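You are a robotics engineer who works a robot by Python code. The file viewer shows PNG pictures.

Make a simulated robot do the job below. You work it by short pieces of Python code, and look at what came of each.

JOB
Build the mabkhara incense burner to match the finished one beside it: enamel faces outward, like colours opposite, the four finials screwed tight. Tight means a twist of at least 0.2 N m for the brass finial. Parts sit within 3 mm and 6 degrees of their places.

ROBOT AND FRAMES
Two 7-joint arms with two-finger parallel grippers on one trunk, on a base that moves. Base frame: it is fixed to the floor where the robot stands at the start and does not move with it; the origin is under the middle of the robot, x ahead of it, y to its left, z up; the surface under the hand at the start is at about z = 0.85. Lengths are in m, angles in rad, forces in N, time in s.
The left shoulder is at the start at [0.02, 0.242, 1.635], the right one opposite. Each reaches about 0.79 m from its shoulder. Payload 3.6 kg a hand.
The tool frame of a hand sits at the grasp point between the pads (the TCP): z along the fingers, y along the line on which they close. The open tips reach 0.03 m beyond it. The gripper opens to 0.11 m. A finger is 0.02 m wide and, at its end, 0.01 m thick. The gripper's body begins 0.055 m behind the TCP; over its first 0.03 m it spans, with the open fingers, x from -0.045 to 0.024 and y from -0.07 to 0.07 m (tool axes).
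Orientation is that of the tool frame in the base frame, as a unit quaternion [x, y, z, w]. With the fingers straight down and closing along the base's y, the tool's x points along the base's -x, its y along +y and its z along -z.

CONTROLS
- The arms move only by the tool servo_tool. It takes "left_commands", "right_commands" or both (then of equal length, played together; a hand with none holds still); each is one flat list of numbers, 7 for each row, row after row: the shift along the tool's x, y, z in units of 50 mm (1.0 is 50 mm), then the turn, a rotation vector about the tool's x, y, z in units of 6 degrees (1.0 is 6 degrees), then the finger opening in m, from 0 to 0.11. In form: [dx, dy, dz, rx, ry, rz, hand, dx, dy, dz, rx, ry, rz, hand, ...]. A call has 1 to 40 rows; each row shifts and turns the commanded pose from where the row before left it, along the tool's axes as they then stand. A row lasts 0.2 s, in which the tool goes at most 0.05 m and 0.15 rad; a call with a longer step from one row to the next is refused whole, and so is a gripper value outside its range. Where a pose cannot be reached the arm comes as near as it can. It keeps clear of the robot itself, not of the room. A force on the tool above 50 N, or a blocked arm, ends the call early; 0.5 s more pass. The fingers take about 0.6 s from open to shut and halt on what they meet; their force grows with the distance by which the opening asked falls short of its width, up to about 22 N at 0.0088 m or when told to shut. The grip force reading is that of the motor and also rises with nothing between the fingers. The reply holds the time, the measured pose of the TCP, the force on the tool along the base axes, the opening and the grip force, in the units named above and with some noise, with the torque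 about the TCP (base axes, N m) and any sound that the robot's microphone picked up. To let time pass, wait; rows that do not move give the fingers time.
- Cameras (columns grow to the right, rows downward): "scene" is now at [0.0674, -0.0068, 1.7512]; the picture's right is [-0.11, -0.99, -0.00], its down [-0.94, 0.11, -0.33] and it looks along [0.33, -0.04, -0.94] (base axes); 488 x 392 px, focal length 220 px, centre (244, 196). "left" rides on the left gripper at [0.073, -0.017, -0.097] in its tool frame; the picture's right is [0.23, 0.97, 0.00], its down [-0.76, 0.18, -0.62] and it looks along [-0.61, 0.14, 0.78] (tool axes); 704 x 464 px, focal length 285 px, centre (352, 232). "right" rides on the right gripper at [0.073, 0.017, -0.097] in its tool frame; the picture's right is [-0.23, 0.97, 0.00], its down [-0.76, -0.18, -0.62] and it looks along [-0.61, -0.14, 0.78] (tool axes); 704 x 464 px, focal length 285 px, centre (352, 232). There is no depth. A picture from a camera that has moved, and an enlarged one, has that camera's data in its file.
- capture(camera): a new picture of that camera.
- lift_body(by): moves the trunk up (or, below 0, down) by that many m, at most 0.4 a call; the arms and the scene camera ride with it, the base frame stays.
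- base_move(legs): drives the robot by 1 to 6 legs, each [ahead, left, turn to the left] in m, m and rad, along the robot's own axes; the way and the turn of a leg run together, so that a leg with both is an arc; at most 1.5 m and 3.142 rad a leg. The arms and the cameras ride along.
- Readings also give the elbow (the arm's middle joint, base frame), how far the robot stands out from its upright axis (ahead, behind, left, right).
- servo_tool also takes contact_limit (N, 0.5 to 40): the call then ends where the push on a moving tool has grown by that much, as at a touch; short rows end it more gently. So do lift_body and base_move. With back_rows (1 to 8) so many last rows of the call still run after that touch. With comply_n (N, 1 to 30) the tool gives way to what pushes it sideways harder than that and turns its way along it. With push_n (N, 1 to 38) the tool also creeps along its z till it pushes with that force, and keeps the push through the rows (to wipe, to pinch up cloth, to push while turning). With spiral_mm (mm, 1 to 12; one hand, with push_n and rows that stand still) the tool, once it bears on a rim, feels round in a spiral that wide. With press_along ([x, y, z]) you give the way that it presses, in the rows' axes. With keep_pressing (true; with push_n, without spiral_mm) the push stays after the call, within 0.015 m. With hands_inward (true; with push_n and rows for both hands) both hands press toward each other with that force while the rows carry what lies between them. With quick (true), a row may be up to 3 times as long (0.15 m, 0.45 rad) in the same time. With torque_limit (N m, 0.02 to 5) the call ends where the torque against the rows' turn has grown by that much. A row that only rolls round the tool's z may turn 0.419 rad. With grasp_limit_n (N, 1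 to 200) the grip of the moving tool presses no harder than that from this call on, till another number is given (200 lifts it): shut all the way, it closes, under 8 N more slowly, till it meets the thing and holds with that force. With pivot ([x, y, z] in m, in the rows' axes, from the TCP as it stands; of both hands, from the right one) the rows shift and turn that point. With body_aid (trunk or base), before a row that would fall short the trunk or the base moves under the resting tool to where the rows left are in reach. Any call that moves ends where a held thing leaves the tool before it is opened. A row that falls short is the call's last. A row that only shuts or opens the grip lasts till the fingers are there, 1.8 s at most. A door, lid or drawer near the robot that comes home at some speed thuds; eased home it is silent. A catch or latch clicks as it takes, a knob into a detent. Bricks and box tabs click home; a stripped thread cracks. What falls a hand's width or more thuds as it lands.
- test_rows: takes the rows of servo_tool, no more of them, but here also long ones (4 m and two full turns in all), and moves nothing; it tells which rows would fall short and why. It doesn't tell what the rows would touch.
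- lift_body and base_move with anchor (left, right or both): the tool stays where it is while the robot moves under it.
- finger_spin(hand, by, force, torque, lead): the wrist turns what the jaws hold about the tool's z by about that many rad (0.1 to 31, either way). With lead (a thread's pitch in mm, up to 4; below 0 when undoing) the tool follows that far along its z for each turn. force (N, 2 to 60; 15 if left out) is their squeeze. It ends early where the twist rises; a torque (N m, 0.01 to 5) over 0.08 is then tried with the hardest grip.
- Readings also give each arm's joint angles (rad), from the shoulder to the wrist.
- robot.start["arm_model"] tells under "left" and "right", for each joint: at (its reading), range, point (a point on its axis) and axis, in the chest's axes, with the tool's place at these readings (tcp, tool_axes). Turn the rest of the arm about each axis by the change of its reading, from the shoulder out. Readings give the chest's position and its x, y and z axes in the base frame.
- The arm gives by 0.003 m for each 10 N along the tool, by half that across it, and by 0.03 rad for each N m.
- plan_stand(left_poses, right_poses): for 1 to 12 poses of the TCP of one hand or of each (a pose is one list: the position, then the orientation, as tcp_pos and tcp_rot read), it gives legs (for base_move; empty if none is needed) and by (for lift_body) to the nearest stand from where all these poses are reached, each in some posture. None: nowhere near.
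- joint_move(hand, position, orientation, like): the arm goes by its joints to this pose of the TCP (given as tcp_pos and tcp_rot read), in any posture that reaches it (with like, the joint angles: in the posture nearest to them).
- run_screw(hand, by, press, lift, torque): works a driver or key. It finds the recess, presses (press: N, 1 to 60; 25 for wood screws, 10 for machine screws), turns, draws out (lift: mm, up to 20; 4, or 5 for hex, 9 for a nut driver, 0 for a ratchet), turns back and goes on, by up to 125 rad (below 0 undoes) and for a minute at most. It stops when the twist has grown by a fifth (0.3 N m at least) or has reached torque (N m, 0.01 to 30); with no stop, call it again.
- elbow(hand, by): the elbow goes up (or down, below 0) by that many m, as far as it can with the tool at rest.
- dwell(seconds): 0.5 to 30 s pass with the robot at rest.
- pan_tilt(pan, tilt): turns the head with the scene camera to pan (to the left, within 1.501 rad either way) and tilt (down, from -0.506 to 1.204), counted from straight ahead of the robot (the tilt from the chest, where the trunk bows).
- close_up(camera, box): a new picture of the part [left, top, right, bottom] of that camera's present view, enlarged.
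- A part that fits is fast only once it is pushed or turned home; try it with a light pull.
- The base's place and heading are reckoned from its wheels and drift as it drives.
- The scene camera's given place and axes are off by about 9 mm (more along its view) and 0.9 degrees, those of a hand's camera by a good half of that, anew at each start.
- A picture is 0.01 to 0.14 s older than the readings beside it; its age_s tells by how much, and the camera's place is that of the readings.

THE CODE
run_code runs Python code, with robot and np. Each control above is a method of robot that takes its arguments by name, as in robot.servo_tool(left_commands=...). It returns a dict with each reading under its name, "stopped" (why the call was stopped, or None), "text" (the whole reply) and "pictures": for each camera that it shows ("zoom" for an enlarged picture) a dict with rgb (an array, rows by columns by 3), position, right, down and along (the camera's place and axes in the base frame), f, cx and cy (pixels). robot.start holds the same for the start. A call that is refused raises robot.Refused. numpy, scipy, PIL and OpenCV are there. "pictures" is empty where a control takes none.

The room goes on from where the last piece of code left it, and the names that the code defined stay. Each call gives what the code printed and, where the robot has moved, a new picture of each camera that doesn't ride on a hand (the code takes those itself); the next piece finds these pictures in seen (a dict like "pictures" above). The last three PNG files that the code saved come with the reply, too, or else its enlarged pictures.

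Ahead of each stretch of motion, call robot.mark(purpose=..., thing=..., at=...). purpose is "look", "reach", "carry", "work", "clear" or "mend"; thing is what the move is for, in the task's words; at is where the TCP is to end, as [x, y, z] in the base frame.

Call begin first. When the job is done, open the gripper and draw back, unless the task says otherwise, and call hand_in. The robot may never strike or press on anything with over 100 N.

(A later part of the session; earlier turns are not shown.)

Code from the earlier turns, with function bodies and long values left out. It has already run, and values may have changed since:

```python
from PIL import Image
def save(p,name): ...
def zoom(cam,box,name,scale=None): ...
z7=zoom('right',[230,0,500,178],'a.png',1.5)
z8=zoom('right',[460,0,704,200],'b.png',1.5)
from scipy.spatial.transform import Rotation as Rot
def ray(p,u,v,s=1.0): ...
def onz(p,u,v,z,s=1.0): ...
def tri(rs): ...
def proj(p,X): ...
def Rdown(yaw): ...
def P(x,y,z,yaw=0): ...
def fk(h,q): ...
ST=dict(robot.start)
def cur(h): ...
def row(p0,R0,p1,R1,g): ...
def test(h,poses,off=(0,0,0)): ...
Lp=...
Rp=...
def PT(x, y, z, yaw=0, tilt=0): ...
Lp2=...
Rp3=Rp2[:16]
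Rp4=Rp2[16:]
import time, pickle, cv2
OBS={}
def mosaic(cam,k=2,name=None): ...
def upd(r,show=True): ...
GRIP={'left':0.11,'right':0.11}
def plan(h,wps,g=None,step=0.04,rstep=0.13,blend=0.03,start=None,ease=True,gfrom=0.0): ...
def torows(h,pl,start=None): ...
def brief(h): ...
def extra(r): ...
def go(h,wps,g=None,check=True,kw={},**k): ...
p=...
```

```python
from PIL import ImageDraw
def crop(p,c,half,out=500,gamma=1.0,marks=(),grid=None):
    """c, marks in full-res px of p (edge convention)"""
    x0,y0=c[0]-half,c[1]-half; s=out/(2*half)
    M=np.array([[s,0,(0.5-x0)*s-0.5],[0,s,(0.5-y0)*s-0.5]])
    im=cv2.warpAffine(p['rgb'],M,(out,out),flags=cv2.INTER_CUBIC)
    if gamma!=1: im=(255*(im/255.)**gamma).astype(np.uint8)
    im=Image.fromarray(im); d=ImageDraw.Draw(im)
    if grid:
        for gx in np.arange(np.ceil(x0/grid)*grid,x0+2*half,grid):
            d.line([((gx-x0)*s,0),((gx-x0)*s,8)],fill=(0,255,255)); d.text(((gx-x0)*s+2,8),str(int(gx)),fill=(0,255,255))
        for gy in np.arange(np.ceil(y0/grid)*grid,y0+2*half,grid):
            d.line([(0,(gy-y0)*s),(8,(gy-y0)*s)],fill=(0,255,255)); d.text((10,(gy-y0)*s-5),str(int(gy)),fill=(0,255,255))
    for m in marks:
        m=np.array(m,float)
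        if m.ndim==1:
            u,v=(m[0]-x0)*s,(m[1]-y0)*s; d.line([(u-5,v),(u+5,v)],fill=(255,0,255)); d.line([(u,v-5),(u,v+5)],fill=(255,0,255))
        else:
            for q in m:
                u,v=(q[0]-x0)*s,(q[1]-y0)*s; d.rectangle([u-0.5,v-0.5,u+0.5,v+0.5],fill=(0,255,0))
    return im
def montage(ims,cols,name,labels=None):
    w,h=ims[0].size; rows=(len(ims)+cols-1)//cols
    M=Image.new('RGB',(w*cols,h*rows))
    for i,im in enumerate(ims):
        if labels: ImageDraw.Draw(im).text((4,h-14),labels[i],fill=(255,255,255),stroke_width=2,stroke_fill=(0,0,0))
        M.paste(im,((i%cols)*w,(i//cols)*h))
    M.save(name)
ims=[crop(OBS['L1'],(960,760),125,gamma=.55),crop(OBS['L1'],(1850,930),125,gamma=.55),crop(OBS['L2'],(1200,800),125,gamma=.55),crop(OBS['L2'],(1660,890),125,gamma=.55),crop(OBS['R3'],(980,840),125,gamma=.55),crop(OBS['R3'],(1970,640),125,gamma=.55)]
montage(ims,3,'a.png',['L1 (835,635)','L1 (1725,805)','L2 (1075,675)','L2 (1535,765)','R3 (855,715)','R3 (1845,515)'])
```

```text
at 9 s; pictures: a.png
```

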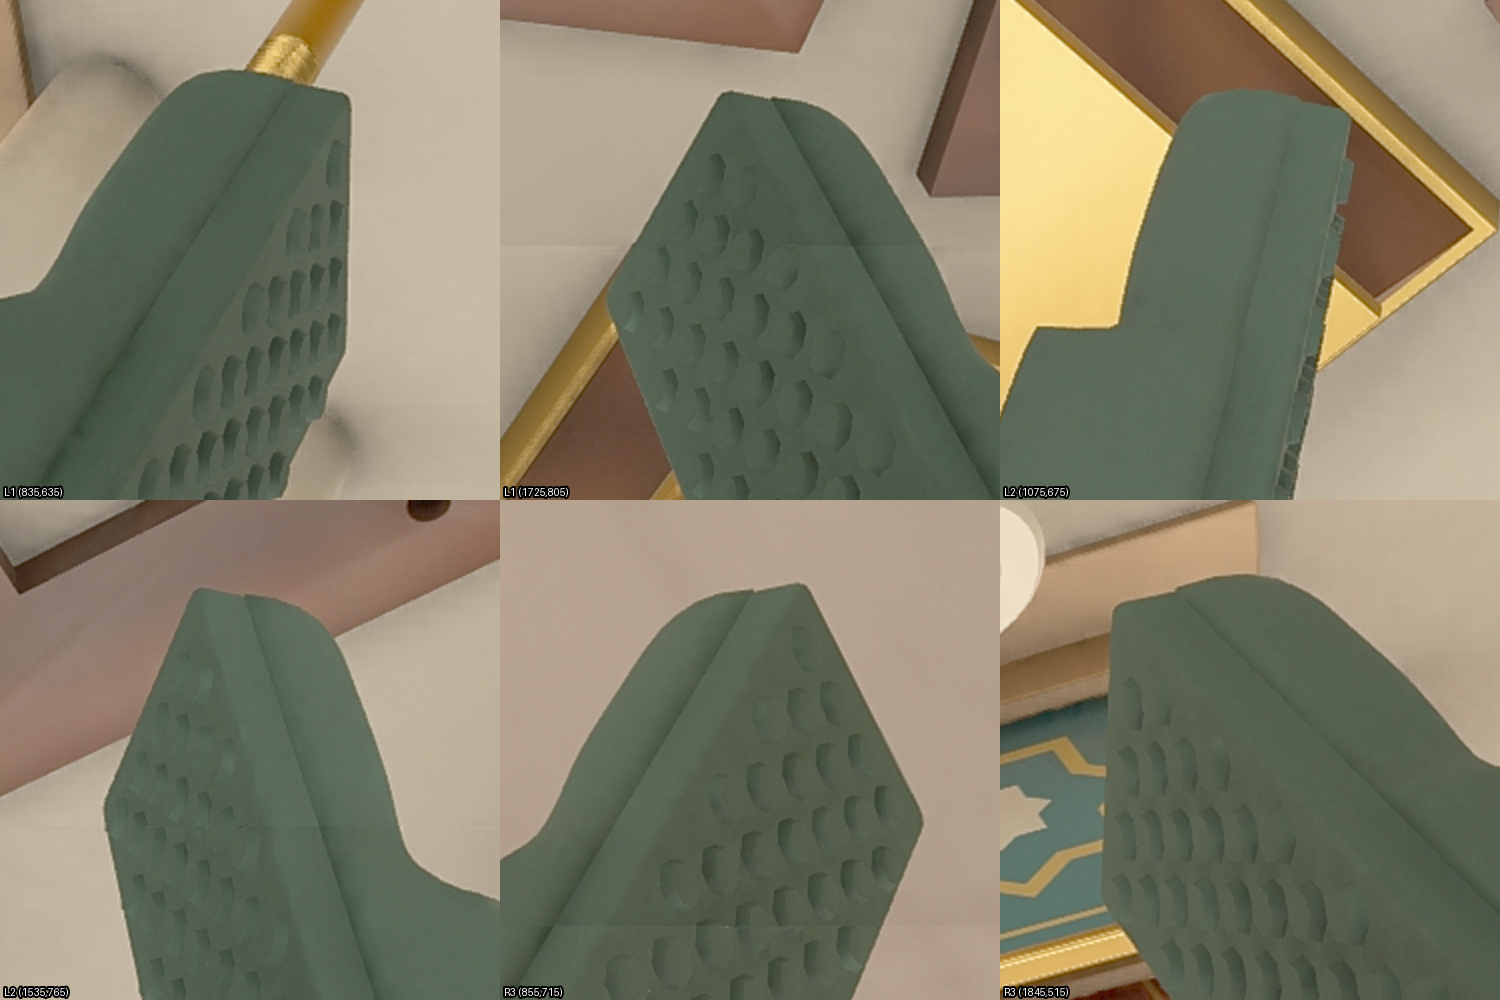

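```python
from scipy.optimize import least_squares
from scipy.sparse import lil_matrix
# nominal mount from the start pictures (tool frame)
def camR(p): 
    M=np.array([p['right'],p['down'],p['along']]).T
    U,_,Vt=np.linalg.svd(M); return U@Vt
NOM={}
for cam,sg in (('left',1),('right',-1)):
    r_=np.array([0.2278*sg,0.9737,0.0]); a_=np.array([-0.6068,0.1419*sg,0.7821])
    r_/=np.linalg.norm(r_); a_-=r_*(a_@r_); a_/=np.linalg.norm(a_)
    NOM[cam]=(np.array([r_,np.cross(a_,r_),a_]).T,np.array([0.073,-0.017*sg,-0.097]))
def toolpose_from_pic(p):
    Rm,tm=NOM[p['cam']]; R=camR(p)@Rm.T
    return np.array(p['position'])-R@tm,R
for n,p in OBS.items():
    t,R=toolpose_from_pic(p)
    print(n,(t-p['tcp'])*1000,(Rot.from_matrix(R)*Rot.from_quat(p['rot']).inv()).as_rotvec()*1000)
PX={}  # view -> feature -> (u,v) in that view's px
def add(view,s,**f):
    k=OBS[view]['k']/s
    for n,(u,v) in f.items(): PX.setdefault(view,{})[n]=np.array([u*k,v*k],float)
for v in ('L0','L1'):
  add(v,2,bead1=(968,96),bead2=(1148,83),bead3=(1244,128),bead4=(721,431),th1=(835,244),th2=(978,265),th3=(923,392),th4=(798,377),dh1=(1037,322),dh2=(1178,317),dh3=(1117,432),dh4=(996,434),knob=(1096,395),NL=(724,33),NR=(384,44),FL=(724,345),col1=(337,190),col2=(229,253),peg2=(244,146),peg3=(122,128),fin1=(317,37))
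add('L2',2,bead1=(676,205),bead2=(801,74),bead3=(934,13),bead4=(733,512),th1=(695,346),th2=(820,273),th3=(875,383),th4=(760,439),dh1=(923,266),dh2=(1073,158),dh3=(1124,280),dh4=(985,365),knob=(1039,285),NL=(392,450),NR=(292,548),col1=(389,546),peg2=(363,528),peg3=(319,554),peg4=(277,578),fin2=(279,504),fin3=(163,504),fin4=(101,541))
add('L3',2,bead1=(669,267),bead2=(842,96),bead3=(1032,11),bead4=(742,612),th1=(696,428),th2=(855,344),th3=(918,468),th4=(776,530),dh1=(987,335),dh2=(1196,200),dh3=(1243,351),dh4=(1057,449),knob=(1143,360),NL=(248,660),NR=(139,757),fin1=(255,583),fin2=(190,613),fin3=(48,617))
add('R3',2,col1=(1076,133),col2=(912,276),peg1=(971,132),peg2=(847,175),peg3=(733,214),peg4=(628,251),fin2=(839,30),fin4=(433,37))
def z2m(pz,u,v,view):
    p=OBS[view]; return ((u/1.5-pz['cx'])/pz['f']*p['f']+p['cx'],(v/1.5-pz['cy'])/pz['f']*p['f']+p['cy'])
add('R0',4,**{n:z2m(pz,u,v,'R0') for n,(pz,u,v) in dict(col1=(z7,983,191),col2=(z7,775,402),peg1=(z7,863,199),peg2=(z7,686,264),peg3=(z7,519,325),peg4=(z7,362,382),fin2=(z7,663,50),fin4=(z7,102,58),bead4=(z8,772,375),th4=(z8,911,212),FR=(z8,793,181)).items()})
GF=[('left',0.1096,1,-1,(1010.5,682)),('left',0.1096,-1,-1,(1008,812.5)),('left',0.1096,1,1,(1837,850)),('left',0.1096,-1,1,(1777.5,955)),
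    ('left',0.0501,1,-1,(1250.5,730.5)),('left',0.0501,1,1,(1633.5,808)),('left',0.0501,-1,1,(1586,919)),
    ('right',0.1099,1,-1,(1007.5,756)),('right',0.1099,-1,-1,(1067.5,876)),('right',0.1099,1,1,(1901.5,567.5)),('right',0.1099,-1,1,(1896,713.5))]
SC={'left':[(734,1294),(1126,1342),(1940,1440),(2226,1472)],'right':[(590,1350),(932,1302),(1916,1164),(2402,1096)]}
F4=1138.5
MOUNT={c:(NOM[c][0].copy(),NOM[c][1].copy()) for c in NOM}
POSE={}  # refined tool poses
MAP={}
def pj(Rc,tc,X,p):
    d=(np.array(X)-tc)@Rc
    return np.stack([p['cx']+p['f']*d[...,0]/d[...,2],p['cy']+p['f']*d[...,1]/d[...,2]],-1)
def meas_pose(p):
    t,R=toolpose_from_pic(p)
    t=(t+p['tcp'])/2; R=Rot.concatenate([Rot.from_matrix(R),Rot.from_quat(p['rot'])]).mean().as_matrix()
    return t,R
def cam(view):
    """calibrated picture dict"""
    p=dict(OBS[view]); t,R=POSE.get(view) or meas_pose(p); Rm,tm=MOUNT[p['cam']]
    Rc=R@Rm; p.update(position=t+R@tm,right=Rc[:,0],down=Rc[:,1],along=Rc[:,2]); return p
FIXZ={}
SIG={}
def BA(views=None,sig=1.5,verbose=True,extra_res=None):
    views=views or list(PX)
    cnt={}
    for v in views:
        for n in PX[v]: cnt.setdefault(n,[]).append(v)
    names=[n for n in cnt if len(cnt[n])>=2 or n in MAP]
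    for n in list(names):
        if n not in MAP:
            MAP[n]=tri([ray(cam(v),*PX[v][n]) for v in cnt[n]])[0]
    idx={n:i for i,n in enumerate(names)}; M0={v:meas_pose(OBS[v]) for v in views}
    X0=np.array([MAP[n] for n in names])
    nv=len(views)
    def unpack(x):
        m={c:(Rot.from_rotvec(x[i*6:i*6+3]).as_matrix()@NOM[c][0],NOM[c][1]+x[i*6+3:i*6+6]) for i,c in enumerate(('left','right'))}
        g=x[12:19]; dr=x[19:22]; rb=x[22:25]; pv=x[25:25+6*nv].reshape(nv,6); X=X0+x[25+6*nv:].reshape(-1,3)
        ps={}
        for i,v in enumerate(views):
            t,R=M0[v]; t=t+pv[i,3:]; R=Rot.from_rotvec(pv[i,:3]).as_matrix()@R
            if v in('L0','R0'):
                Q=Rot.from_euler('z',dr[2]).as_matrix(); t=Q@t+[dr[0],dr[1],0]; R=Q@R
            ps[v]=(t,R)
        return m,g,dr,rb,pv,X,ps
    def res(x,detail=False):
        m,g,dr,rb,pv,X,ps=unpack(x); out=[]; det={}
        for v in views:
            p=OBS[v]; t,R=ps[v]; Rm,tm=m[p['cam']]; ns=[n for n in PX[v] if n in idx]
            e=pj(R@Rm,t+R@tm,X[[idx[n] for n in ns]],p)-np.array([PX[v][n] for n in ns])
            e=e*4/p['k']; det[v]=dict(zip(ns,e))
            w=np.array([SIG.get((v,n),sig) for n in ns])[:,None]
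            e=e/w; nr=np.linalg.norm(e,axis=1,keepdims=True); e=e/np.sqrt(np.sqrt(1+(nr/2)**2))
            out.append(e.ravel())
        p4=dict(f=F4,cx=1408,cy=928); ge=[]
        for c,w,sx,sy,uv in GF: ge.append(pj(*m[c],[sx*(0.01+g[0]),sy*(w/2+g[1]),0.03+g[2]],p4)-uv)
        for c in SC:
            for y,uv in zip((-0.045-g[6],-0.025-g[5],0.025+g[5],0.045+g[6]),SC[c]): ge.append(pj(*m[c],[0.024+g[3],y,-0.058+g[4]],p4)-uv)
        ge=np.array(ge); det['grip']=ge; out.append(ge.ravel()/1.5)
        out+= [x[0:3]/0.007,x[3:6]/0.004,x[6:9]/0.007,x[9:12]/0.004,g/np.array([.003,.002,.0007,.02,.02,.05,.05]),dr/np.array([.002,.002,.003]),rb/.001,(pv/np.array([.0015]*3+[.0005]*3)).ravel(),(X-X0).ravel()/0.1]
        if extra_res: out.append(np.ravel(extra_res({n:X[idx[n]] for n in names})))
        return det if detail else np.concatenate(out)
    x=least_squares(res,np.zeros(25+6*nv+3*len(names)),x_scale=1e-3).x
    m,g,dr,rb,pv,X,ps=unpack(x); MOUNT.update(m); POSE.update(ps)
    for n in names: MAP[n]=X[idx[n]]
    det=res(x,True)
    if verbose:
        print('mount L rot(mrad),t(mm)',x[:6]*1000,'\nmount R',x[6:12]*1000,'\ngrip',g*1000,'drift',dr*1000)
        print('grip res rms',np.sqrt((det['grip']**2).mean()))
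        for i,v in enumerate(views):
            e=np.array(list(det[v].values()))
            print(v,'pose corr',np.round(pv[i]*1000,1),'rms %.2f'%np.sqrt((e**2).mean()),{n:np.round(q,1).tolist() for n,q in det[v].items() if np.linalg.norm(q)>2.5*sig})
    return det
MAP['FR']=np.array([0.32,-0.04,1.02]); MAP['peg1']=np.array([0.31,-0.135,0.87])
det=BA(sig=2)
for n in sorted(MAP): print(n,MAP[n])
```

```text
L0 [ 0.0624  0.9656 -1.2415] [ 0.6909 -0.6402 -0.019 ]
R0 [ 0.1431 -0.0789 -0.1216] [0.0495 1.6557 0.2229]
L1 [ 0.0264  0.8675 -1.2683] [ 0.1261 -0.4049  0.7572]
R1 [ 0.3612 -0.4185 -0.6274] [ 1.1964 -1.2691  2.2652]
L2 [ 2.287  -1.6426  0.9225] [-0.4821 -2.3458  0.7195]
L3 [ 1.6584 -0.5575  0.7279] [ 2.7591  0.674  -1.8066]
R3 [ 0.29   -1.2028 -0.3245] [0.6698 0.18   0.4418]
L4 [ 2.0965  1.7244 -0.5057] [ 2.663  -0.2684 -0.44  ]
mount L rot(mrad),t(mm) [-7.3229 -1.3958 -2.5535 10.4061 -6.5456 -1.9545] 
mount R [ 1.0629  7.5807 -3.3176 -3.6759 -5.5121 -1.8064] 
grip [-0.3022  0.7975  0.1144 -0.7988 -5.4403  0.3143  1.1371] drift [-0.2117  0.5151 -1.1165]
grip res rms 0.6483517766196488
L0 pose corr [-0.1  0.1 -1.  -0.1 -0.1 -0.1] rms 0.35 {}
L1 pose corr [ 0.1  0.  -2.4 -0.1 -0.1 -0.5] rms 0.40 {}
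L2 pose corr [-0.5  1.1  6.5 -0.1  0.3 -0.3] rms 1.44 {'fin4': [4.6, 3.7]}
L3 pose corr [ 0.7 -1.  -2.4  0.2 -0.1  0.5] rms 0.70 {}
R3 pose corr [-0.4  0.  -0.9 -0.  -0.2  0.2] rms 0.63 {}
R0 pose corr [ 1.  -0.2  0.4  0.1  0.2  0.1] rms 0.38 {}
FL [0.6492 0.1628 0.2808]
FR [ 0.3154 -0.0432  1.0162]
NL [0.2029 0.0215 1.0186]
NR [ 0.2262 -0.0677  1.0178]
bead1 [0.2022 0.1518 0.8754]
bead2 [0.1771 0.2345 0.877 ]
bead3 [0.1826 0.2965 0.8769]
bead4 [0.4275 0.082  0.8755]
col1 [ 0.3007 -0.1333  0.9265]
col2 [ 0.3462 -0.1936  0.9204]
dh1 [0.3069 0.269  0.8571]
dh2 [0.2823 0.3563 0.8594]
dh3 [0.3721 0.3794 0.8592]
dh4 [0.395  0.2911 0.8586]
fin1 [ 0.2478 -0.1487  0.8938]
fin2 [ 0.25   -0.2137  0.8913]
fin3 [ 0.2099 -0.2839  0.896 ]
fin4 [ 0.215  -0.374   0.8914]
knob [0.3391 0.3252 0.8775]
peg1 [ 0.305  -0.1506  0.8653]
peg2 [ 0.3108 -0.2099  0.8648]
peg3 [ 0.3161 -0.2693  0.8653]
peg4 [ 0.3215 -0.3284  0.8659]
th1 [0.2893 0.1186 0.8596]
th2 [0.2813 0.2103 0.8583]
th3 [0.3728 0.2186 0.8595]
th4 [0.3815 0.127  0.8592]
at 9 s; pictures: none, as the robot has not moved
```

```python
from scipy.ndimage import map_coordinates,gaussian_filter
from scipy.optimize import minimize
def projN(p,X): return pj(np.array([p['right'],p['down'],p['along']]).T,np.array(p['position']),X,p)
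def samp(img,uv): return np.stack([map_coordinates(img[...,c],[uv[...,1]-0.5,uv[...,0]-0.5],order=1,mode='nearest') for c in range(3)],-1)
def circ(X,r,n=90):
    a=np.linspace(0,2*np.pi,n,endpoint=False); return np.array(X)+r*np.stack([np.cos(a),np.sin(a),0*a],1)
def circfit(p,X,r,dr=0.0006,search=0.0012,fixr=False,n=90):
    X=np.array(X,float); c=projN(p,X)
    px=np.linalg.norm(X-p['position'])/p['f']
    hw=int((r+dr+search)/px*2.2)+12; x0=max(0,int(c[0])-hw); y0=max(0,int(c[1])-hw)
    sub=p['rgb'][y0:int(c[1])+hw,x0:int(c[0])+hw].astype(np.float32)
    if sub.size<300: return None
    sub=np.sqrt(sub+4)*16; sub=cv2.GaussianBlur(sub,(0,0),0.7)
    d=max(px*0.9,0.00008); H,W=p['rgb'].shape[:2]
    def score(q):
        Y=X+[q[0],q[1],0]; rr=r if fixr else q[2]
        a=projN(p,circ(Y,rr+d,n)); b=projN(p,circ(Y,rr-d,n))
        ok=(a[:,0]>1)&(a[:,1]>1)&(a[:,0]<W-1)&(a[:,1]<H-1)
        g=np.linalg.norm(samp(sub,a-[x0,y0])-samp(sub,b-[x0,y0]),axis=1)
        return -np.mean(np.sqrt(g+2)*ok)
    st=max(px*0.8,search/7); gs=np.arange(-search,search+1e-9,st)
    best=min(((score((a,b,rr)),a,b,rr) for a in gs for b in gs for rr in ([r] if fixr else np.linspace(r-dr,r+dr,5))))
    q0=np.array(best[1:])
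    o=minimize(score,q0,method='Nelder-Mead',options=dict(initial_simplex=np.vstack([q0,q0+np.eye(3)*st*0.6]),xatol=5e-6,fatol=1e-4))
    Y=X+[o.x[0],o.x[1],0]
    return Y,(r if fixr else o.x[2]),-o.fun
RAD=dict(bead=0.0085,th=0.0036,dh=0.0036,col=0.009,peg=0.003,kno=0.008,NL=.002,NR=.002,FL=.002,FR=.002)
def rad(n):
    for k in RAD:
        if n.startswith(k): return RAD[k]
MAP['FL']=onz(cam('L1'),*PX['L1']['FL'],1.018)
def refine(view,names=None,show='a.png',fixr=False,out=190,cols=8,search=0.0012,store=True):
    p=cam(view); ims=[]; labs=[]
    for n in (names or list(PX[view])):
        r=rad(n)
        if r is None: continue
        X=onz(p,*PX[view][n],MAP[n][2]) if n in PX.get(view,{}) else MAP[n]
        f=circfit(p,X,r,dr=min(0.001,r*0.25),fixr=fixr,search=search)
        if f is None: continue
        Y,rr,sc=f
        uv=projN(p,Y)
        if store: PX.setdefault(view,{})[n]=uv
        c=projN(p,circ(Y,rr,40)); half=max(np.abs(c-uv).max()*1.7,14)
        ims.append(crop(p,uv,half,out,gamma=.7,marks=[c])); labs.append('%s %s r%.2f s%.1f'%(view,n,rr*1000,sc))
    if show: montage(ims,cols,show,labs)
    return ims,labs
I,Lb=[],[]
for v in ('L1','L2','L3'):
    a,b=refine(v,show=None); I+=a;Lb+=b
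montage(I,8,'a.png',Lb)
I,Lb=[],[]
for v in ('L0','R0','R3'):
    a,b=refine(v,show=None); I+=a;Lb+=b
montage(I,8,'b.png',Lb)
```

```text
at 9 s; pictures: a.png, b.png
```

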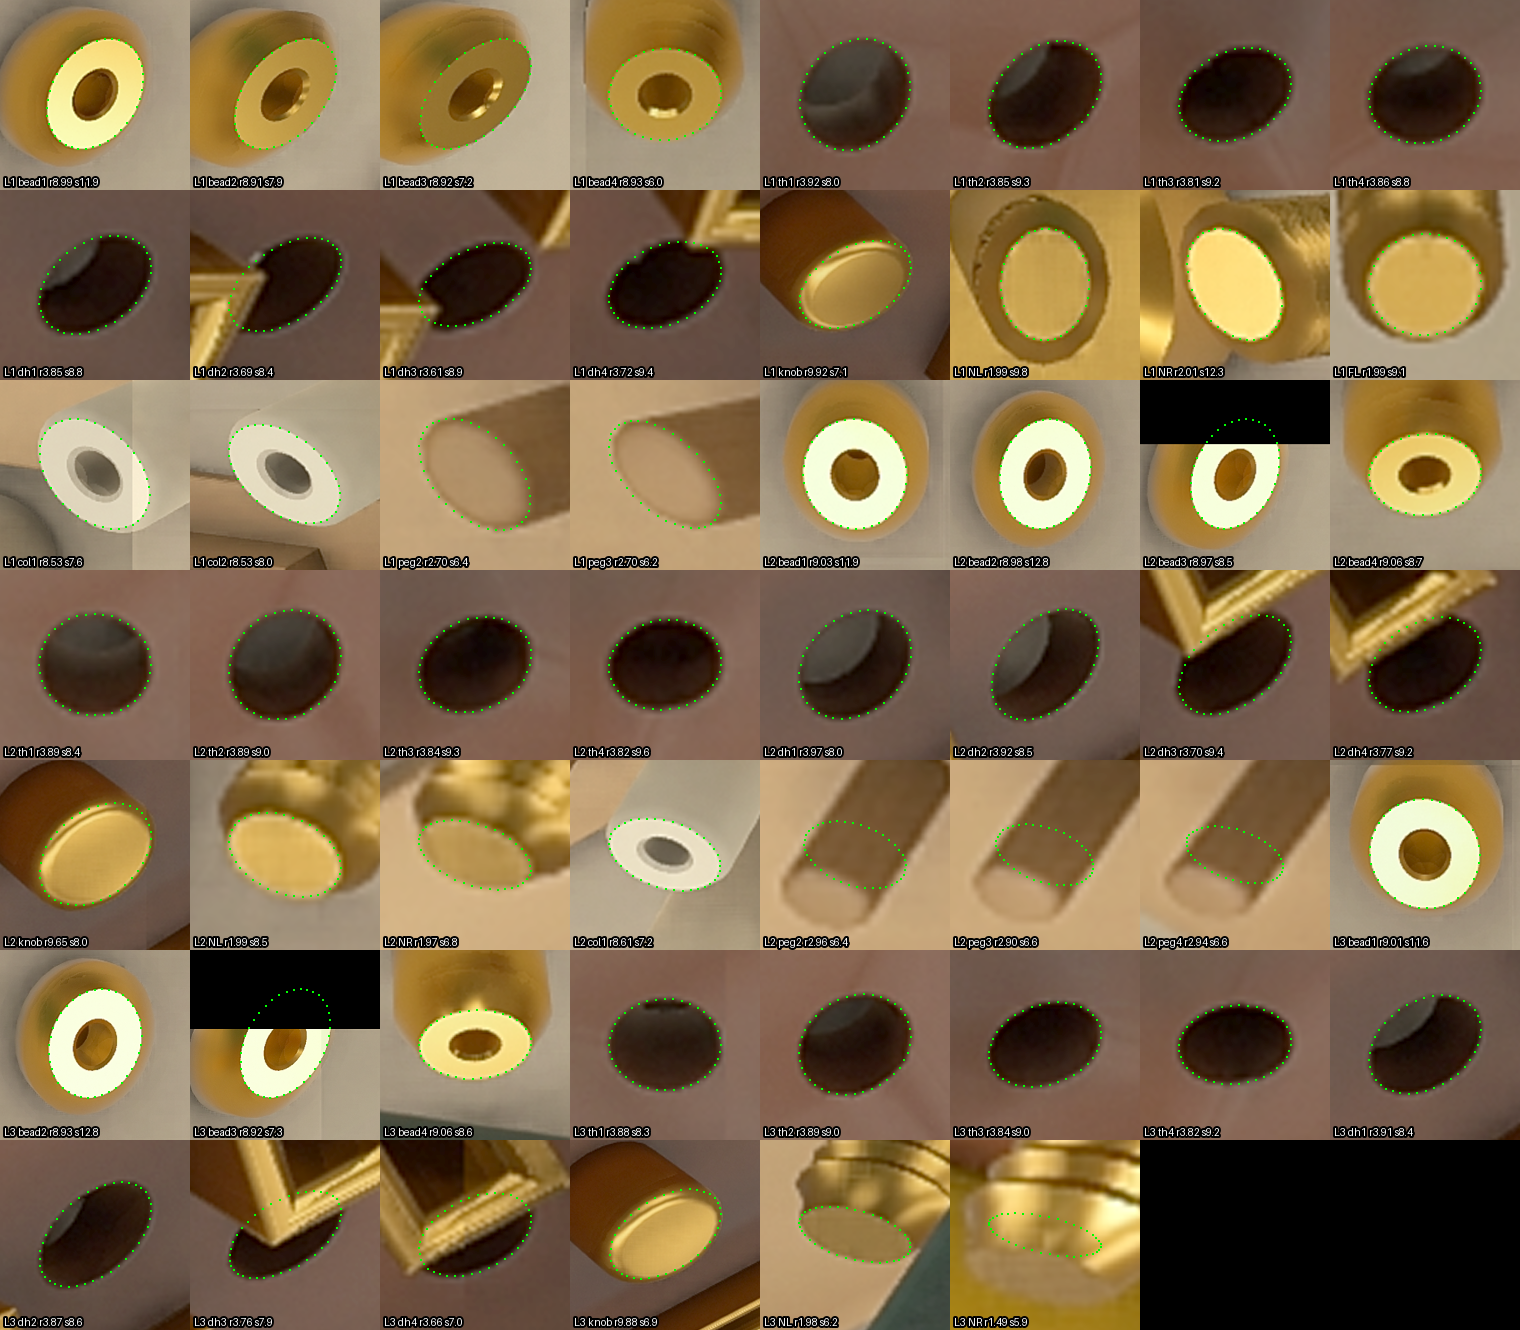

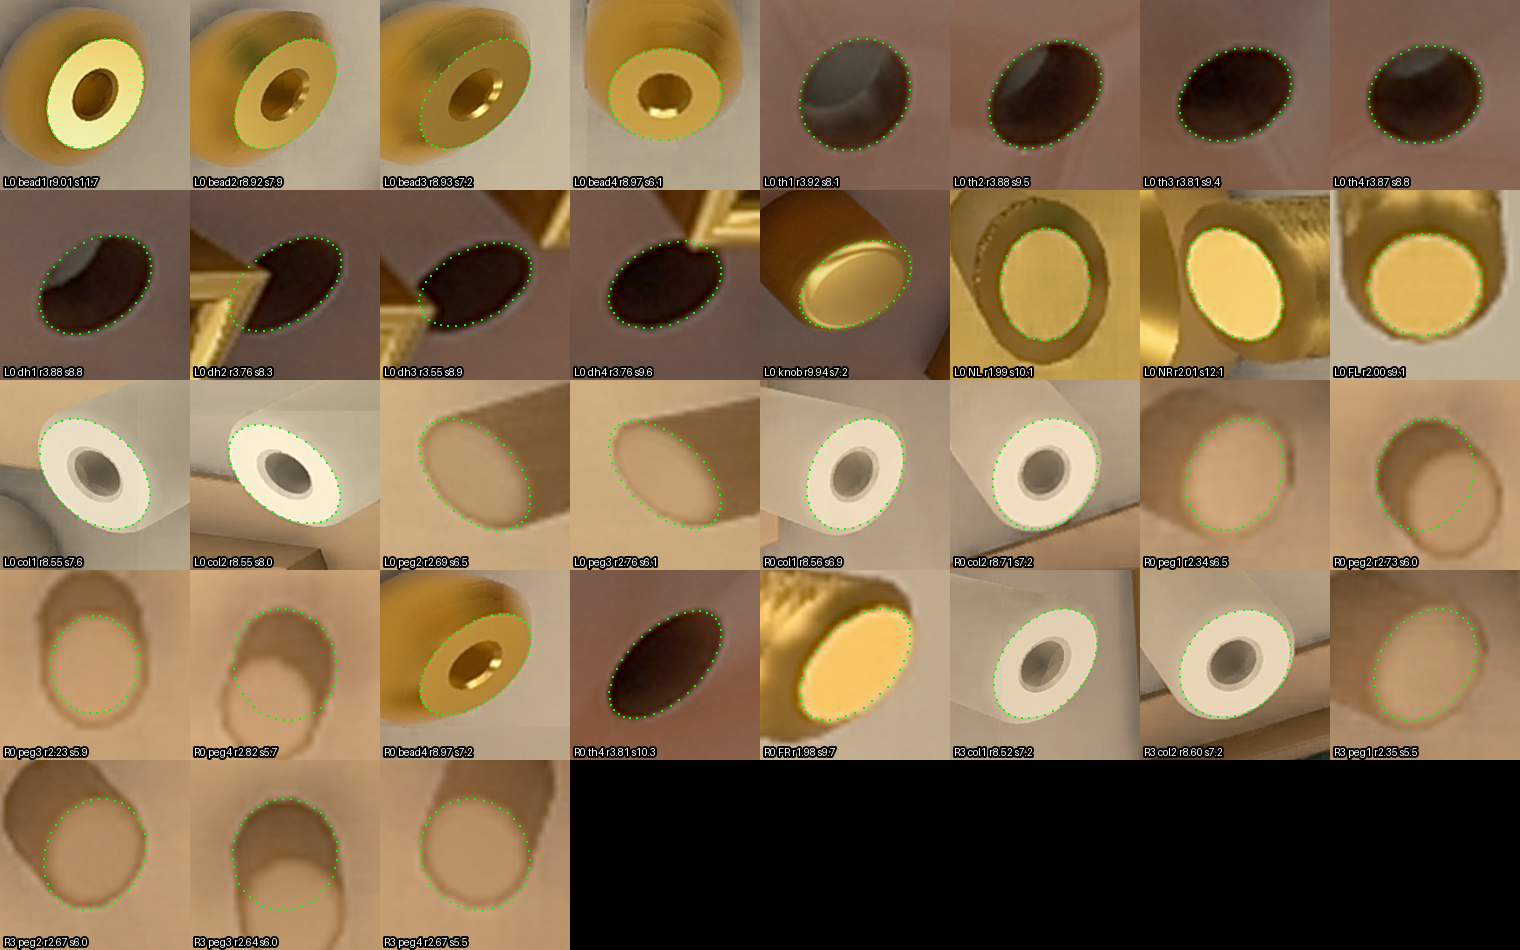

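```python
for v in PX:
    for n in list(PX[v]):
        if n.startswith('peg'): del PX[v][n]
        elif n.startswith('fin') or n=='knob': SIG[(v,n)]=2.5
        elif n in('dh3','dh4') or (n=='dh2' and v in('L0','L1')): SIG[(v,n)]=1.0
del PX['L3']['NR']
for n in list(MAP):
    if n.startswith('peg'): del MAP[n]
RAD.update(bead=0.009,th=0.00387,dh=0.00387,col=0.00853)
a,b=refine('R1',['col1','col2','bead4','th4','FR'],show=None,search=0.003)
montage(a,8,'a.png',b)
def sq(A,B,C,D):
    c=(A+B+C+D)/4; Q=np.array([[0,-1,0],[1,0,0],[0,0,1.]])
    v=[x-c for x in (A,B,C,D)]
    s=np.sign(np.cross(v[0],v[1])[2]); Q=Q if s>0 else Q.T
    return np.concatenate([Q@v[i]-v[i+1] for i in range(3)])
def cons(M):
    o=[sq(*[M[n] for n in ('NL','NR','FR','FL')])/1e-4,sq(*[M['th%d'%i] for i in (1,2,3,4)])/1e-4,sq(*[M['dh%d'%i] for i in (1,2,3,4)])/1e-4]
    o.append([(M['bead1'][2]-M['bead%d'%i][2])/2e-4 for i in (2,3,4)])
    return np.concatenate(o)
det=BA(sig=0.5,extra_res=cons)
for n in sorted(MAP): print(n,MAP[n])
for a,b in (('NL','NR'),('NL','FL'),('th1','th2'),('dh1','dh2')): d=MAP[b]-MAP[a]; print(a,b,np.linalg.norm(d),np.degrees(np.arctan2(d[1],d[0])))
```

```text
mount L rot(mrad),t(mm) [-6.3902  1.9008 -3.1584  9.9663 -6.4801 -2.2581] 
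mount R [ 0.82   11.2208 -3.0532 -4.1044 -5.5368 -2.0607] 
grip [-0.3202  0.808   0.1383 -0.9716 -5.6178  0.2485  1.0185] drift [ 0.5291  0.5027 -0.5415]
grip res rms 0.7423408515619351
L0 pose corr [-0.3 -0.5 -1.5 -0.2 -0.1 -0.5] rms 0.38 {'fin1': [-1.9, -1.0]}
L1 pose corr [-0.7 -0.9 -2.  -0.2 -0.1 -0.3] rms 0.47 {'fin1': [2.2, 1.8]}
L2 pose corr [-0.7  3.1  8.1  0.4  0.3 -0.2] rms 0.66 {'fin3': [0.9, 0.9], 'fin4': [2.7, 2.3]}
L3 pose corr [ 0.7 -1.2 -2.2  0.1  0.   0.6] rms 0.30 {}
R3 pose corr [ 0.  -0.6 -0.8  0.4 -0.1  0.3] rms 0.50 {'fin4': [-0.4, -1.3]}
R0 pose corr [ 0.8 -0.1  0.5  0.3  0.1  0.1] rms 0.17 {}
R1 pose corr [ 0.3  1.3 -0.9 -0.8 -0.1 -0. ] rms 0.13 {}
FL [0.2926 0.0447 1.0183]
FR [ 0.3157 -0.0445  1.0183]
NL [0.2034 0.0216 1.0183]
NR [ 0.2265 -0.0676  1.0183]
bead1 [0.2022 0.1519 0.8749]
bead2 [0.1774 0.2349 0.8749]
bead3 [0.1826 0.2977 0.8749]
bead4 [0.4276 0.0825 0.8749]
col1 [ 0.301  -0.1332  0.9271]
col2 [ 0.3468 -0.1932  0.9211]
dh1 [0.3065 0.2693 0.8569]
dh2 [0.2836 0.3584 0.8569]
dh3 [0.3726 0.3813 0.857 ]
dh4 [0.3956 0.2922 0.857 ]
fin1 [ 0.2481 -0.1497  0.8925]
fin2 [ 0.25   -0.2134  0.8908]
fin3 [ 0.21   -0.2838  0.8955]
fin4 [ 0.2149 -0.3742  0.8905]
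knob [0.3393 0.3256 0.8774]
th1 [0.2896 0.1189 0.8588]
th2 [0.2811 0.2105 0.8588]
th3 [0.3727 0.219  0.8588]
th4 [0.3812 0.1274 0.8588]
NL NR 0.09208121774536238 -75.47858202173079
NL FL 0.0920595362878938 14.523228292012545
th1 th2 0.09201056423107773 95.32564888456629
dh1 dh2 0.09194361211146393 104.42997256887585
at 9 s; pictures: a.png
```

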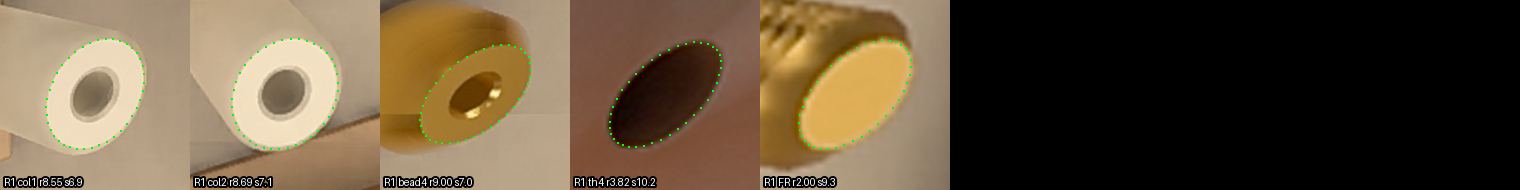

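```python
BEL={}
def curm(h): return np.array(ST[h+'_tcp_pos']),Rot.from_quat(ST[h+'_tcp_rot'])
def cur(h): return BEL[h] if BEL.get(h) else curm(h)
def yawof(R):
    M=R.as_matrix(); return np.degrees(np.arctan2(-M[0,1],M[1,1]))
def campic(p,h,t,R):
    p=dict(p); Rm,tm=MOUNT[h]; R=R.as_matrix() if isinstance(R,Rot) else R; Rc=R@Rm
    p.update(position=t+R@tm,right=Rc[:,0],down=Rc[:,1],along=Rc[:,2]); return p
BASEP=dict(f=284.62,cx=352,cy=232)
def zoomat(h,X,size,t,R,minw=118):
    p=campic(BASEP,h,t,R)
    if (np.array(X)-p['position'])@p['along']<0.02: return None
    c=projN(p,X)
    if not(3<c[0]<701 and 3<c[1]<461): return None
    hh=max(minw*464/704/2,size*p['f']/((np.array(X)-p['position'])@p['along'])); hw=hh*704/464
    hw=min(hw,352);hh=min(hh,232)
    x0=int(np.clip(c[0]-hw,0,704-2*hw)); y0=int(np.clip(c[1]-hh,0,464-2*hh))
    z=robot.close_up(camera=h,box=[x0,y0,min(704,x0+int(2*hw)),min(464,y0+int(2*hh))])['pictures']['zoom']
    z=dict(z); z['cam']=h
    return z
def mpose(h):
    c=dict(robot.capture(camera=h)['pictures'][h]); c.update(cam=h,tcp=np.array(ST[h+'_tcp_pos']),rot=np.array(ST[h+'_tcp_rot']))
    t,R=meas_pose(c); return t,Rot.from_matrix(R),c
LOOKS=[]
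def look(h,names,held=None,show='a.png',search=0.002,minscore=6.3,setbel=True,free=()):
    """localise the hand on mapped circles; held: {name:(xyz in tool, r)}; free: measured but not used to localise"""
    t0,R0,c=mpose(h); obs={}; ims=[]; labs=[]
    for n in list(names)+list(free):
        r=rad(n); z=zoomat(h,MAP[n],r*1.5+0.003,t0,R0)
        if z is None: continue
        p=campic(z,h,t0,R0); f=circfit(p,MAP[n],r,dr=r*0.04,search=search)
        if f is None: continue
        Y,rr,sc=f; uv=projN(p,Y); cc=projN(p,circ(Y,rr,40))
        ims.append(crop(p,uv,max(np.abs(cc-uv).max()*1.7,14),190,gamma=.7,marks=[cc])); labs.append('%s r%.2f s%.1f'%(n,rr*1000,sc))
        if sc>=minscore and abs(rr/r-1)<0.07: obs[n]=(uv-[z['cx'],z['cy']])/z['f']
        else: labs[-1]+=' X'
    t,R,e=solve_pose(h,t0,R0,{n:o for n,o in obs.items() if n not in free})
    print('loc',t,'yaw %.2f'%yawof(R),'tilt',R.as_matrix()[:2,2]*1000,'| vs meas mm',(t-t0)*1000,'mrad',(R*R0.inv()).as_rotvec()*1000)
    if BEL.get(h): print('    vs belief mm',(t-BEL[h][0])*1000,'mrad',(R*BEL[h][1].inv()).as_rotvec()*1000)
    print('    res px',e)
    out=dict(t=t,R=R,obs=obs,t0=t0,R0=R0,h=h,pic=campic(c,h,t,R),free={})
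    for n in free:
        if n in obs:
            out['free'][n]=onz(campic(dict(f=1,cx=0,cy=0),h,t,R),*obs[n],MAP[n][2]); print('   ',n,out['free'][n],'moved mm',(out['free'][n]-MAP[n])*1000)
    if held:
        out['held']={}
        for n,(Xt,r) in held.items():
            # work in the tool frame, flipped so that z is up
            F=Rot.from_quat([0,1,0,0]); X=F.apply(Xt); z=zoomat(h,X,r*1.5+0.004,np.zeros(3),F)
            if z is None: continue
            p=campic(z,h,np.zeros(3),F); Y,rr,sc=circfit(p,X,r,dr=r*0.04,search=0.003)
            uv=projN(p,Y); cc=projN(p,circ(Y,rr,40))
            ims.append(crop(p,uv,np.abs(cc-uv).max()*1.7,190,gamma=.7,marks=[cc])); labs.append('held %s r%.2f s%.1f'%(n,rr*1000,sc))
            out['held'][n]=F.inv().apply(Y); print('    held',n,out['held'][n]*1000,'r %.2f'%(rr*1000))
    if show and ims: montage(ims,min(8,len(ims)),show,labs)
    if setbel: BEL[h]=(t,R)
    LOOKS.append(out); return out
def solve_pose(h,t0,R0,obs):
    if not obs: return t0,R0,{}
    ns=list(obs); X=np.array([MAP[n] for n in ns]); U=np.array([obs[n] for n in ns])
    def rs(x):
        p=campic(dict(f=1,cx=0,cy=0),h,t0+x[3:],Rot.from_rotvec(x[:3])*R0)
        return (projN(p,X)-U)*F4
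    def f(x):
        e=rs(x)/0.6; nr=np.linalg.norm(e,axis=1,keepdims=True); e=e/np.sqrt(np.sqrt(1+(nr/2.5)**2))
        return np.concatenate([e.ravel(),x/np.array([.002,.002,.004,.0008,.0008,.0007])])
    x=least_squares(f,np.zeros(6),x_scale=1e-3).x
    return t0+x[3:],Rot.from_rotvec(x[:3])*R0,{n:np.round(e,1).tolist() for n,e in zip(ns,rs(x))}
def brief(h):
    p,R=curm(h); M=R.as_matrix()
    print(h,'t',ST['t'],'p',p,'yaw %.2f'%yawof(R),'tilt',np.round(M[:2,2]*1000,1),'F',ST[h+'_contact_force'],'T',ST[h+'_ft_torque'],'w',ST[h+'_gripper_width'],'gf',ST[h+'_gripper_force'],'\n   q',ST[h+'_joint angles'],'elb',ST[h+'_elbow'],'chest',ST['chest position'],'stopped',ST['stopped'])
def run(h,pl,check=True,**kw):
    rows=torows(h,pl); assert len(pl)<=40,len(pl)
    if check:
        t=robot.test_rows(**{h+'_commands':rows})['text']
        if 'every row is in reach' not in t: raise RuntimeError('NOT MOVED '+t)
    r=upd(robot.servo_tool(**{h+'_commands':rows},**kw),False)
    GRIP[h]=pl[-1][2]; brief(h); extra(r)
    d=curm(h)[0]-pl[-1][0]; print('   meas-target mm',np.round(d*1000,1),'rows',len(pl))
    BEL[h]=(pl[-1][0],pl[-1][1]) if (np.linalg.norm(d)<0.003 and not r['stopped'] and 'push_n' not in kw and 'comply_n' not in kw) else None
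    return r
def go(h,wps,g=None,check=True,kw={},**k): return run(h,plan(h,wps,g,**k),check,**kw)
def grip(h,g,n=1,**kw):
    p,R=cur(h); return run(h,[(p,R,g)]*n,False,**kw)
o=look('left',['bead1','bead2','bead4','th1','th2','th3','th4','dh1','dh2'])
b=MAP['bead1']
robot.mark(purpose='reach',thing='first brass bead',at=[b[0],b[1],0.888])
r=go('left',[P(b[0],b[1],0.94,-40),P(b[0],b[1],0.888,-40)],g=0.045,step=0.03,blend=0.02)
o=look('left',['bead1','bead2','th1','th2','th3','th4','dh1','dh2'],show='b.png')
Image.fromarray(o['pic']['rgb']).save('c.png')
```

```text
loc [0.2119 0.1657 1.011 ] yaw -40.33 tilt [ 1.7939 -0.5703] | vs meas mm [ 0.0458  0.2343 -0.9403] mrad [ 0.6692 -0.4703 -3.2595]
    res px {'bead1': [0.1, -0.2], 'bead2': [-0.2, -0.0], 'bead4': [0.1, 0.0], 'th1': [-0.0, -0.3], 'th2': [0.1, -0.1], 'th3': [0.2, 0.0], 'th4': [0.1, -0.0], 'dh1': [-0.1, 0.2], 'dh2': [-0.1, 0.2]}
left t 11.1 p [0.2011 0.151  0.8888] yaw -39.62 tilt [0. 0.] F [-0.3, 0.8, 0.1] T [0.04, -0.01, 0.01] w 0.0452 gf 0.1 
   q [0.082, 0.424, -0.737, 1.922, 1.03, -2.04, 0.794] elb [-0.0066, 0.3513, 1.0802] chest [-0.0635, -0.0006, 1.3722] stopped None
  >> left joints allow a turn about the tool's z of: [4.189, -1.92]
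   meas-target mm [-1.1 -0.9  0.8] rows 6
loc [0.201  0.1517 0.8879] yaw -39.80 tilt [-0.451   0.8885] | vs meas mm [-0.4067  0.6468 -0.3395] mrad [ 0.5532 -0.0551 -2.3575]
    vs belief mm [-1.1834 -0.1749 -0.0847] mrad [0.8893 0.4495 3.4152]
    res px {'bead2': [0.0, -0.0], 'th2': [0.1, -0.3], 'dh1': [-0.0, 0.3]}
at 11 s; pictures: scene, a.png, b.png, c.png
```

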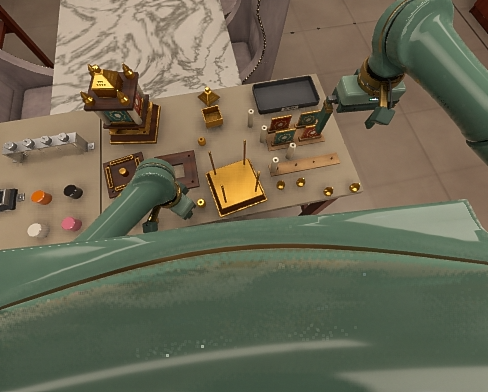

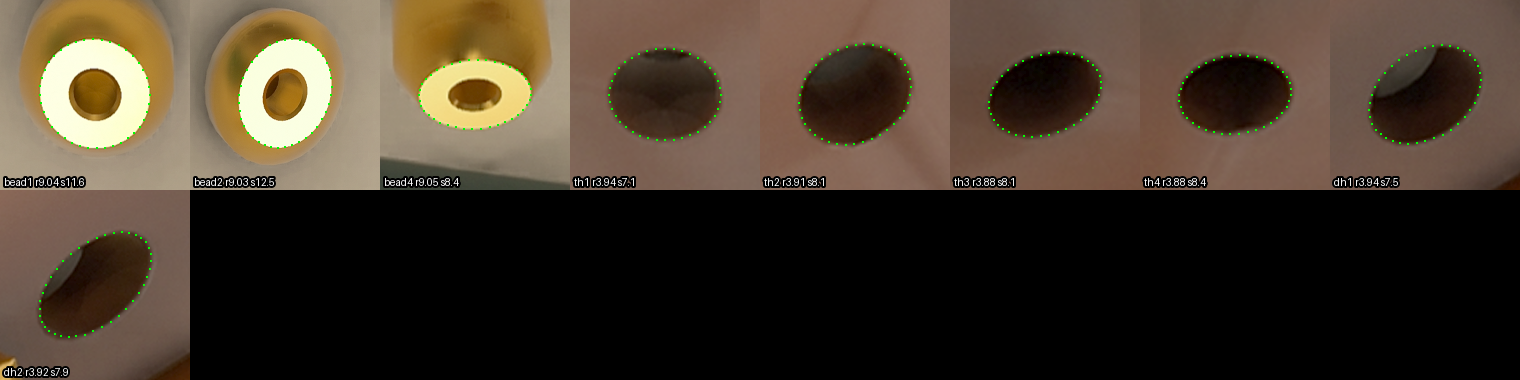

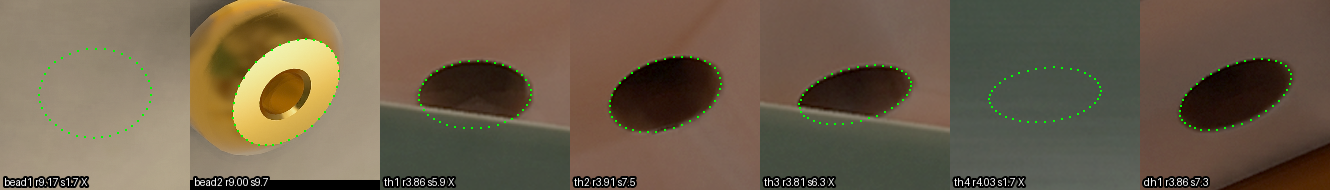

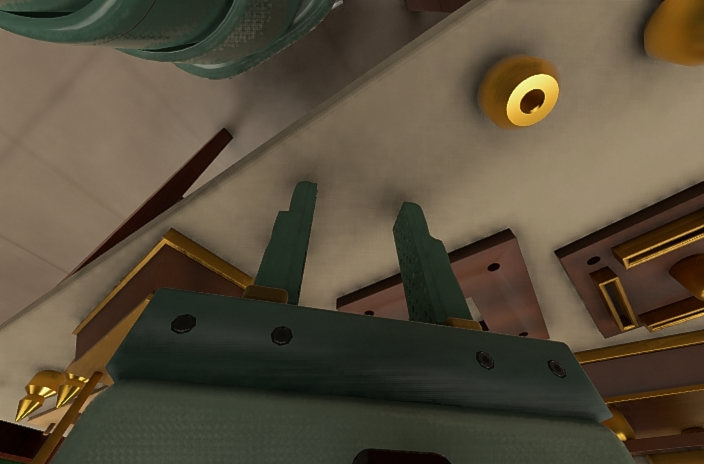

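```python
zs=zoom('scene',[130,150,270,250],'a.png',2.5)
p,rs=mosaic('left',4,'L5'); 
Image.fromarray(p['rgb']).resize((1408,928),Image.LANCZOS).save('b.png')
print(r['text'])
```

```text
t: 11.1
left_tcp_pos: [0.2011, 0.151, 0.8888]
left_tcp_rot: [0.339, 0.941, 0.0, 0.0]
left_contact_force: [-0.3, 0.8, 0.1]
left_ft_torque: [0.04, -0.01, 0.01]
left_gripper_width: 0.0452
left_gripper_force: 0.1
left_joint angles: [0.082, 0.424, -0.737, 1.922, 1.03, -2.04, 0.794]
left_elbow: [-0.0066, 0.3513, 1.0802]
right_tcp_pos: [0.3035, -0.2763, 1.0805]
right_tcp_rot: [0.0, 1.0, 0.0, 0.0]
right_contact_force: [0.1, 0.0, -0.9]
right_ft_torque: [-0.01, 0.01, -0.01]
right_gripper_width: 0.1099
right_gripper_force: 0.0
right_joint angles: [0.597, 0.838, -0.637, 2.04, 1.96, -2.409, 1.73]
right_elbow: [0.0965, -0.4613, 1.1982]
left joints allow a turn about the tool's z of: [4.189, -1.92]
trunk travel left (down, up): [-0.486, 0.277]
robot x, y, heading: [-0.0752, 0.0015, 0.003]
stands out: [0.434, 0.302, 0.425, 0.54]
chest position: [-0.0635, -0.0006, 1.3722]
chest axes: [[0.9995, 0.0003, -0.033], [-0.0003, 1.0, 0.0001], [0.033, -0.0001, 0.9995]]
head pan, tilt: [-0.115, 1.234]
at 11 s; pictures: a.png, b.png
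```

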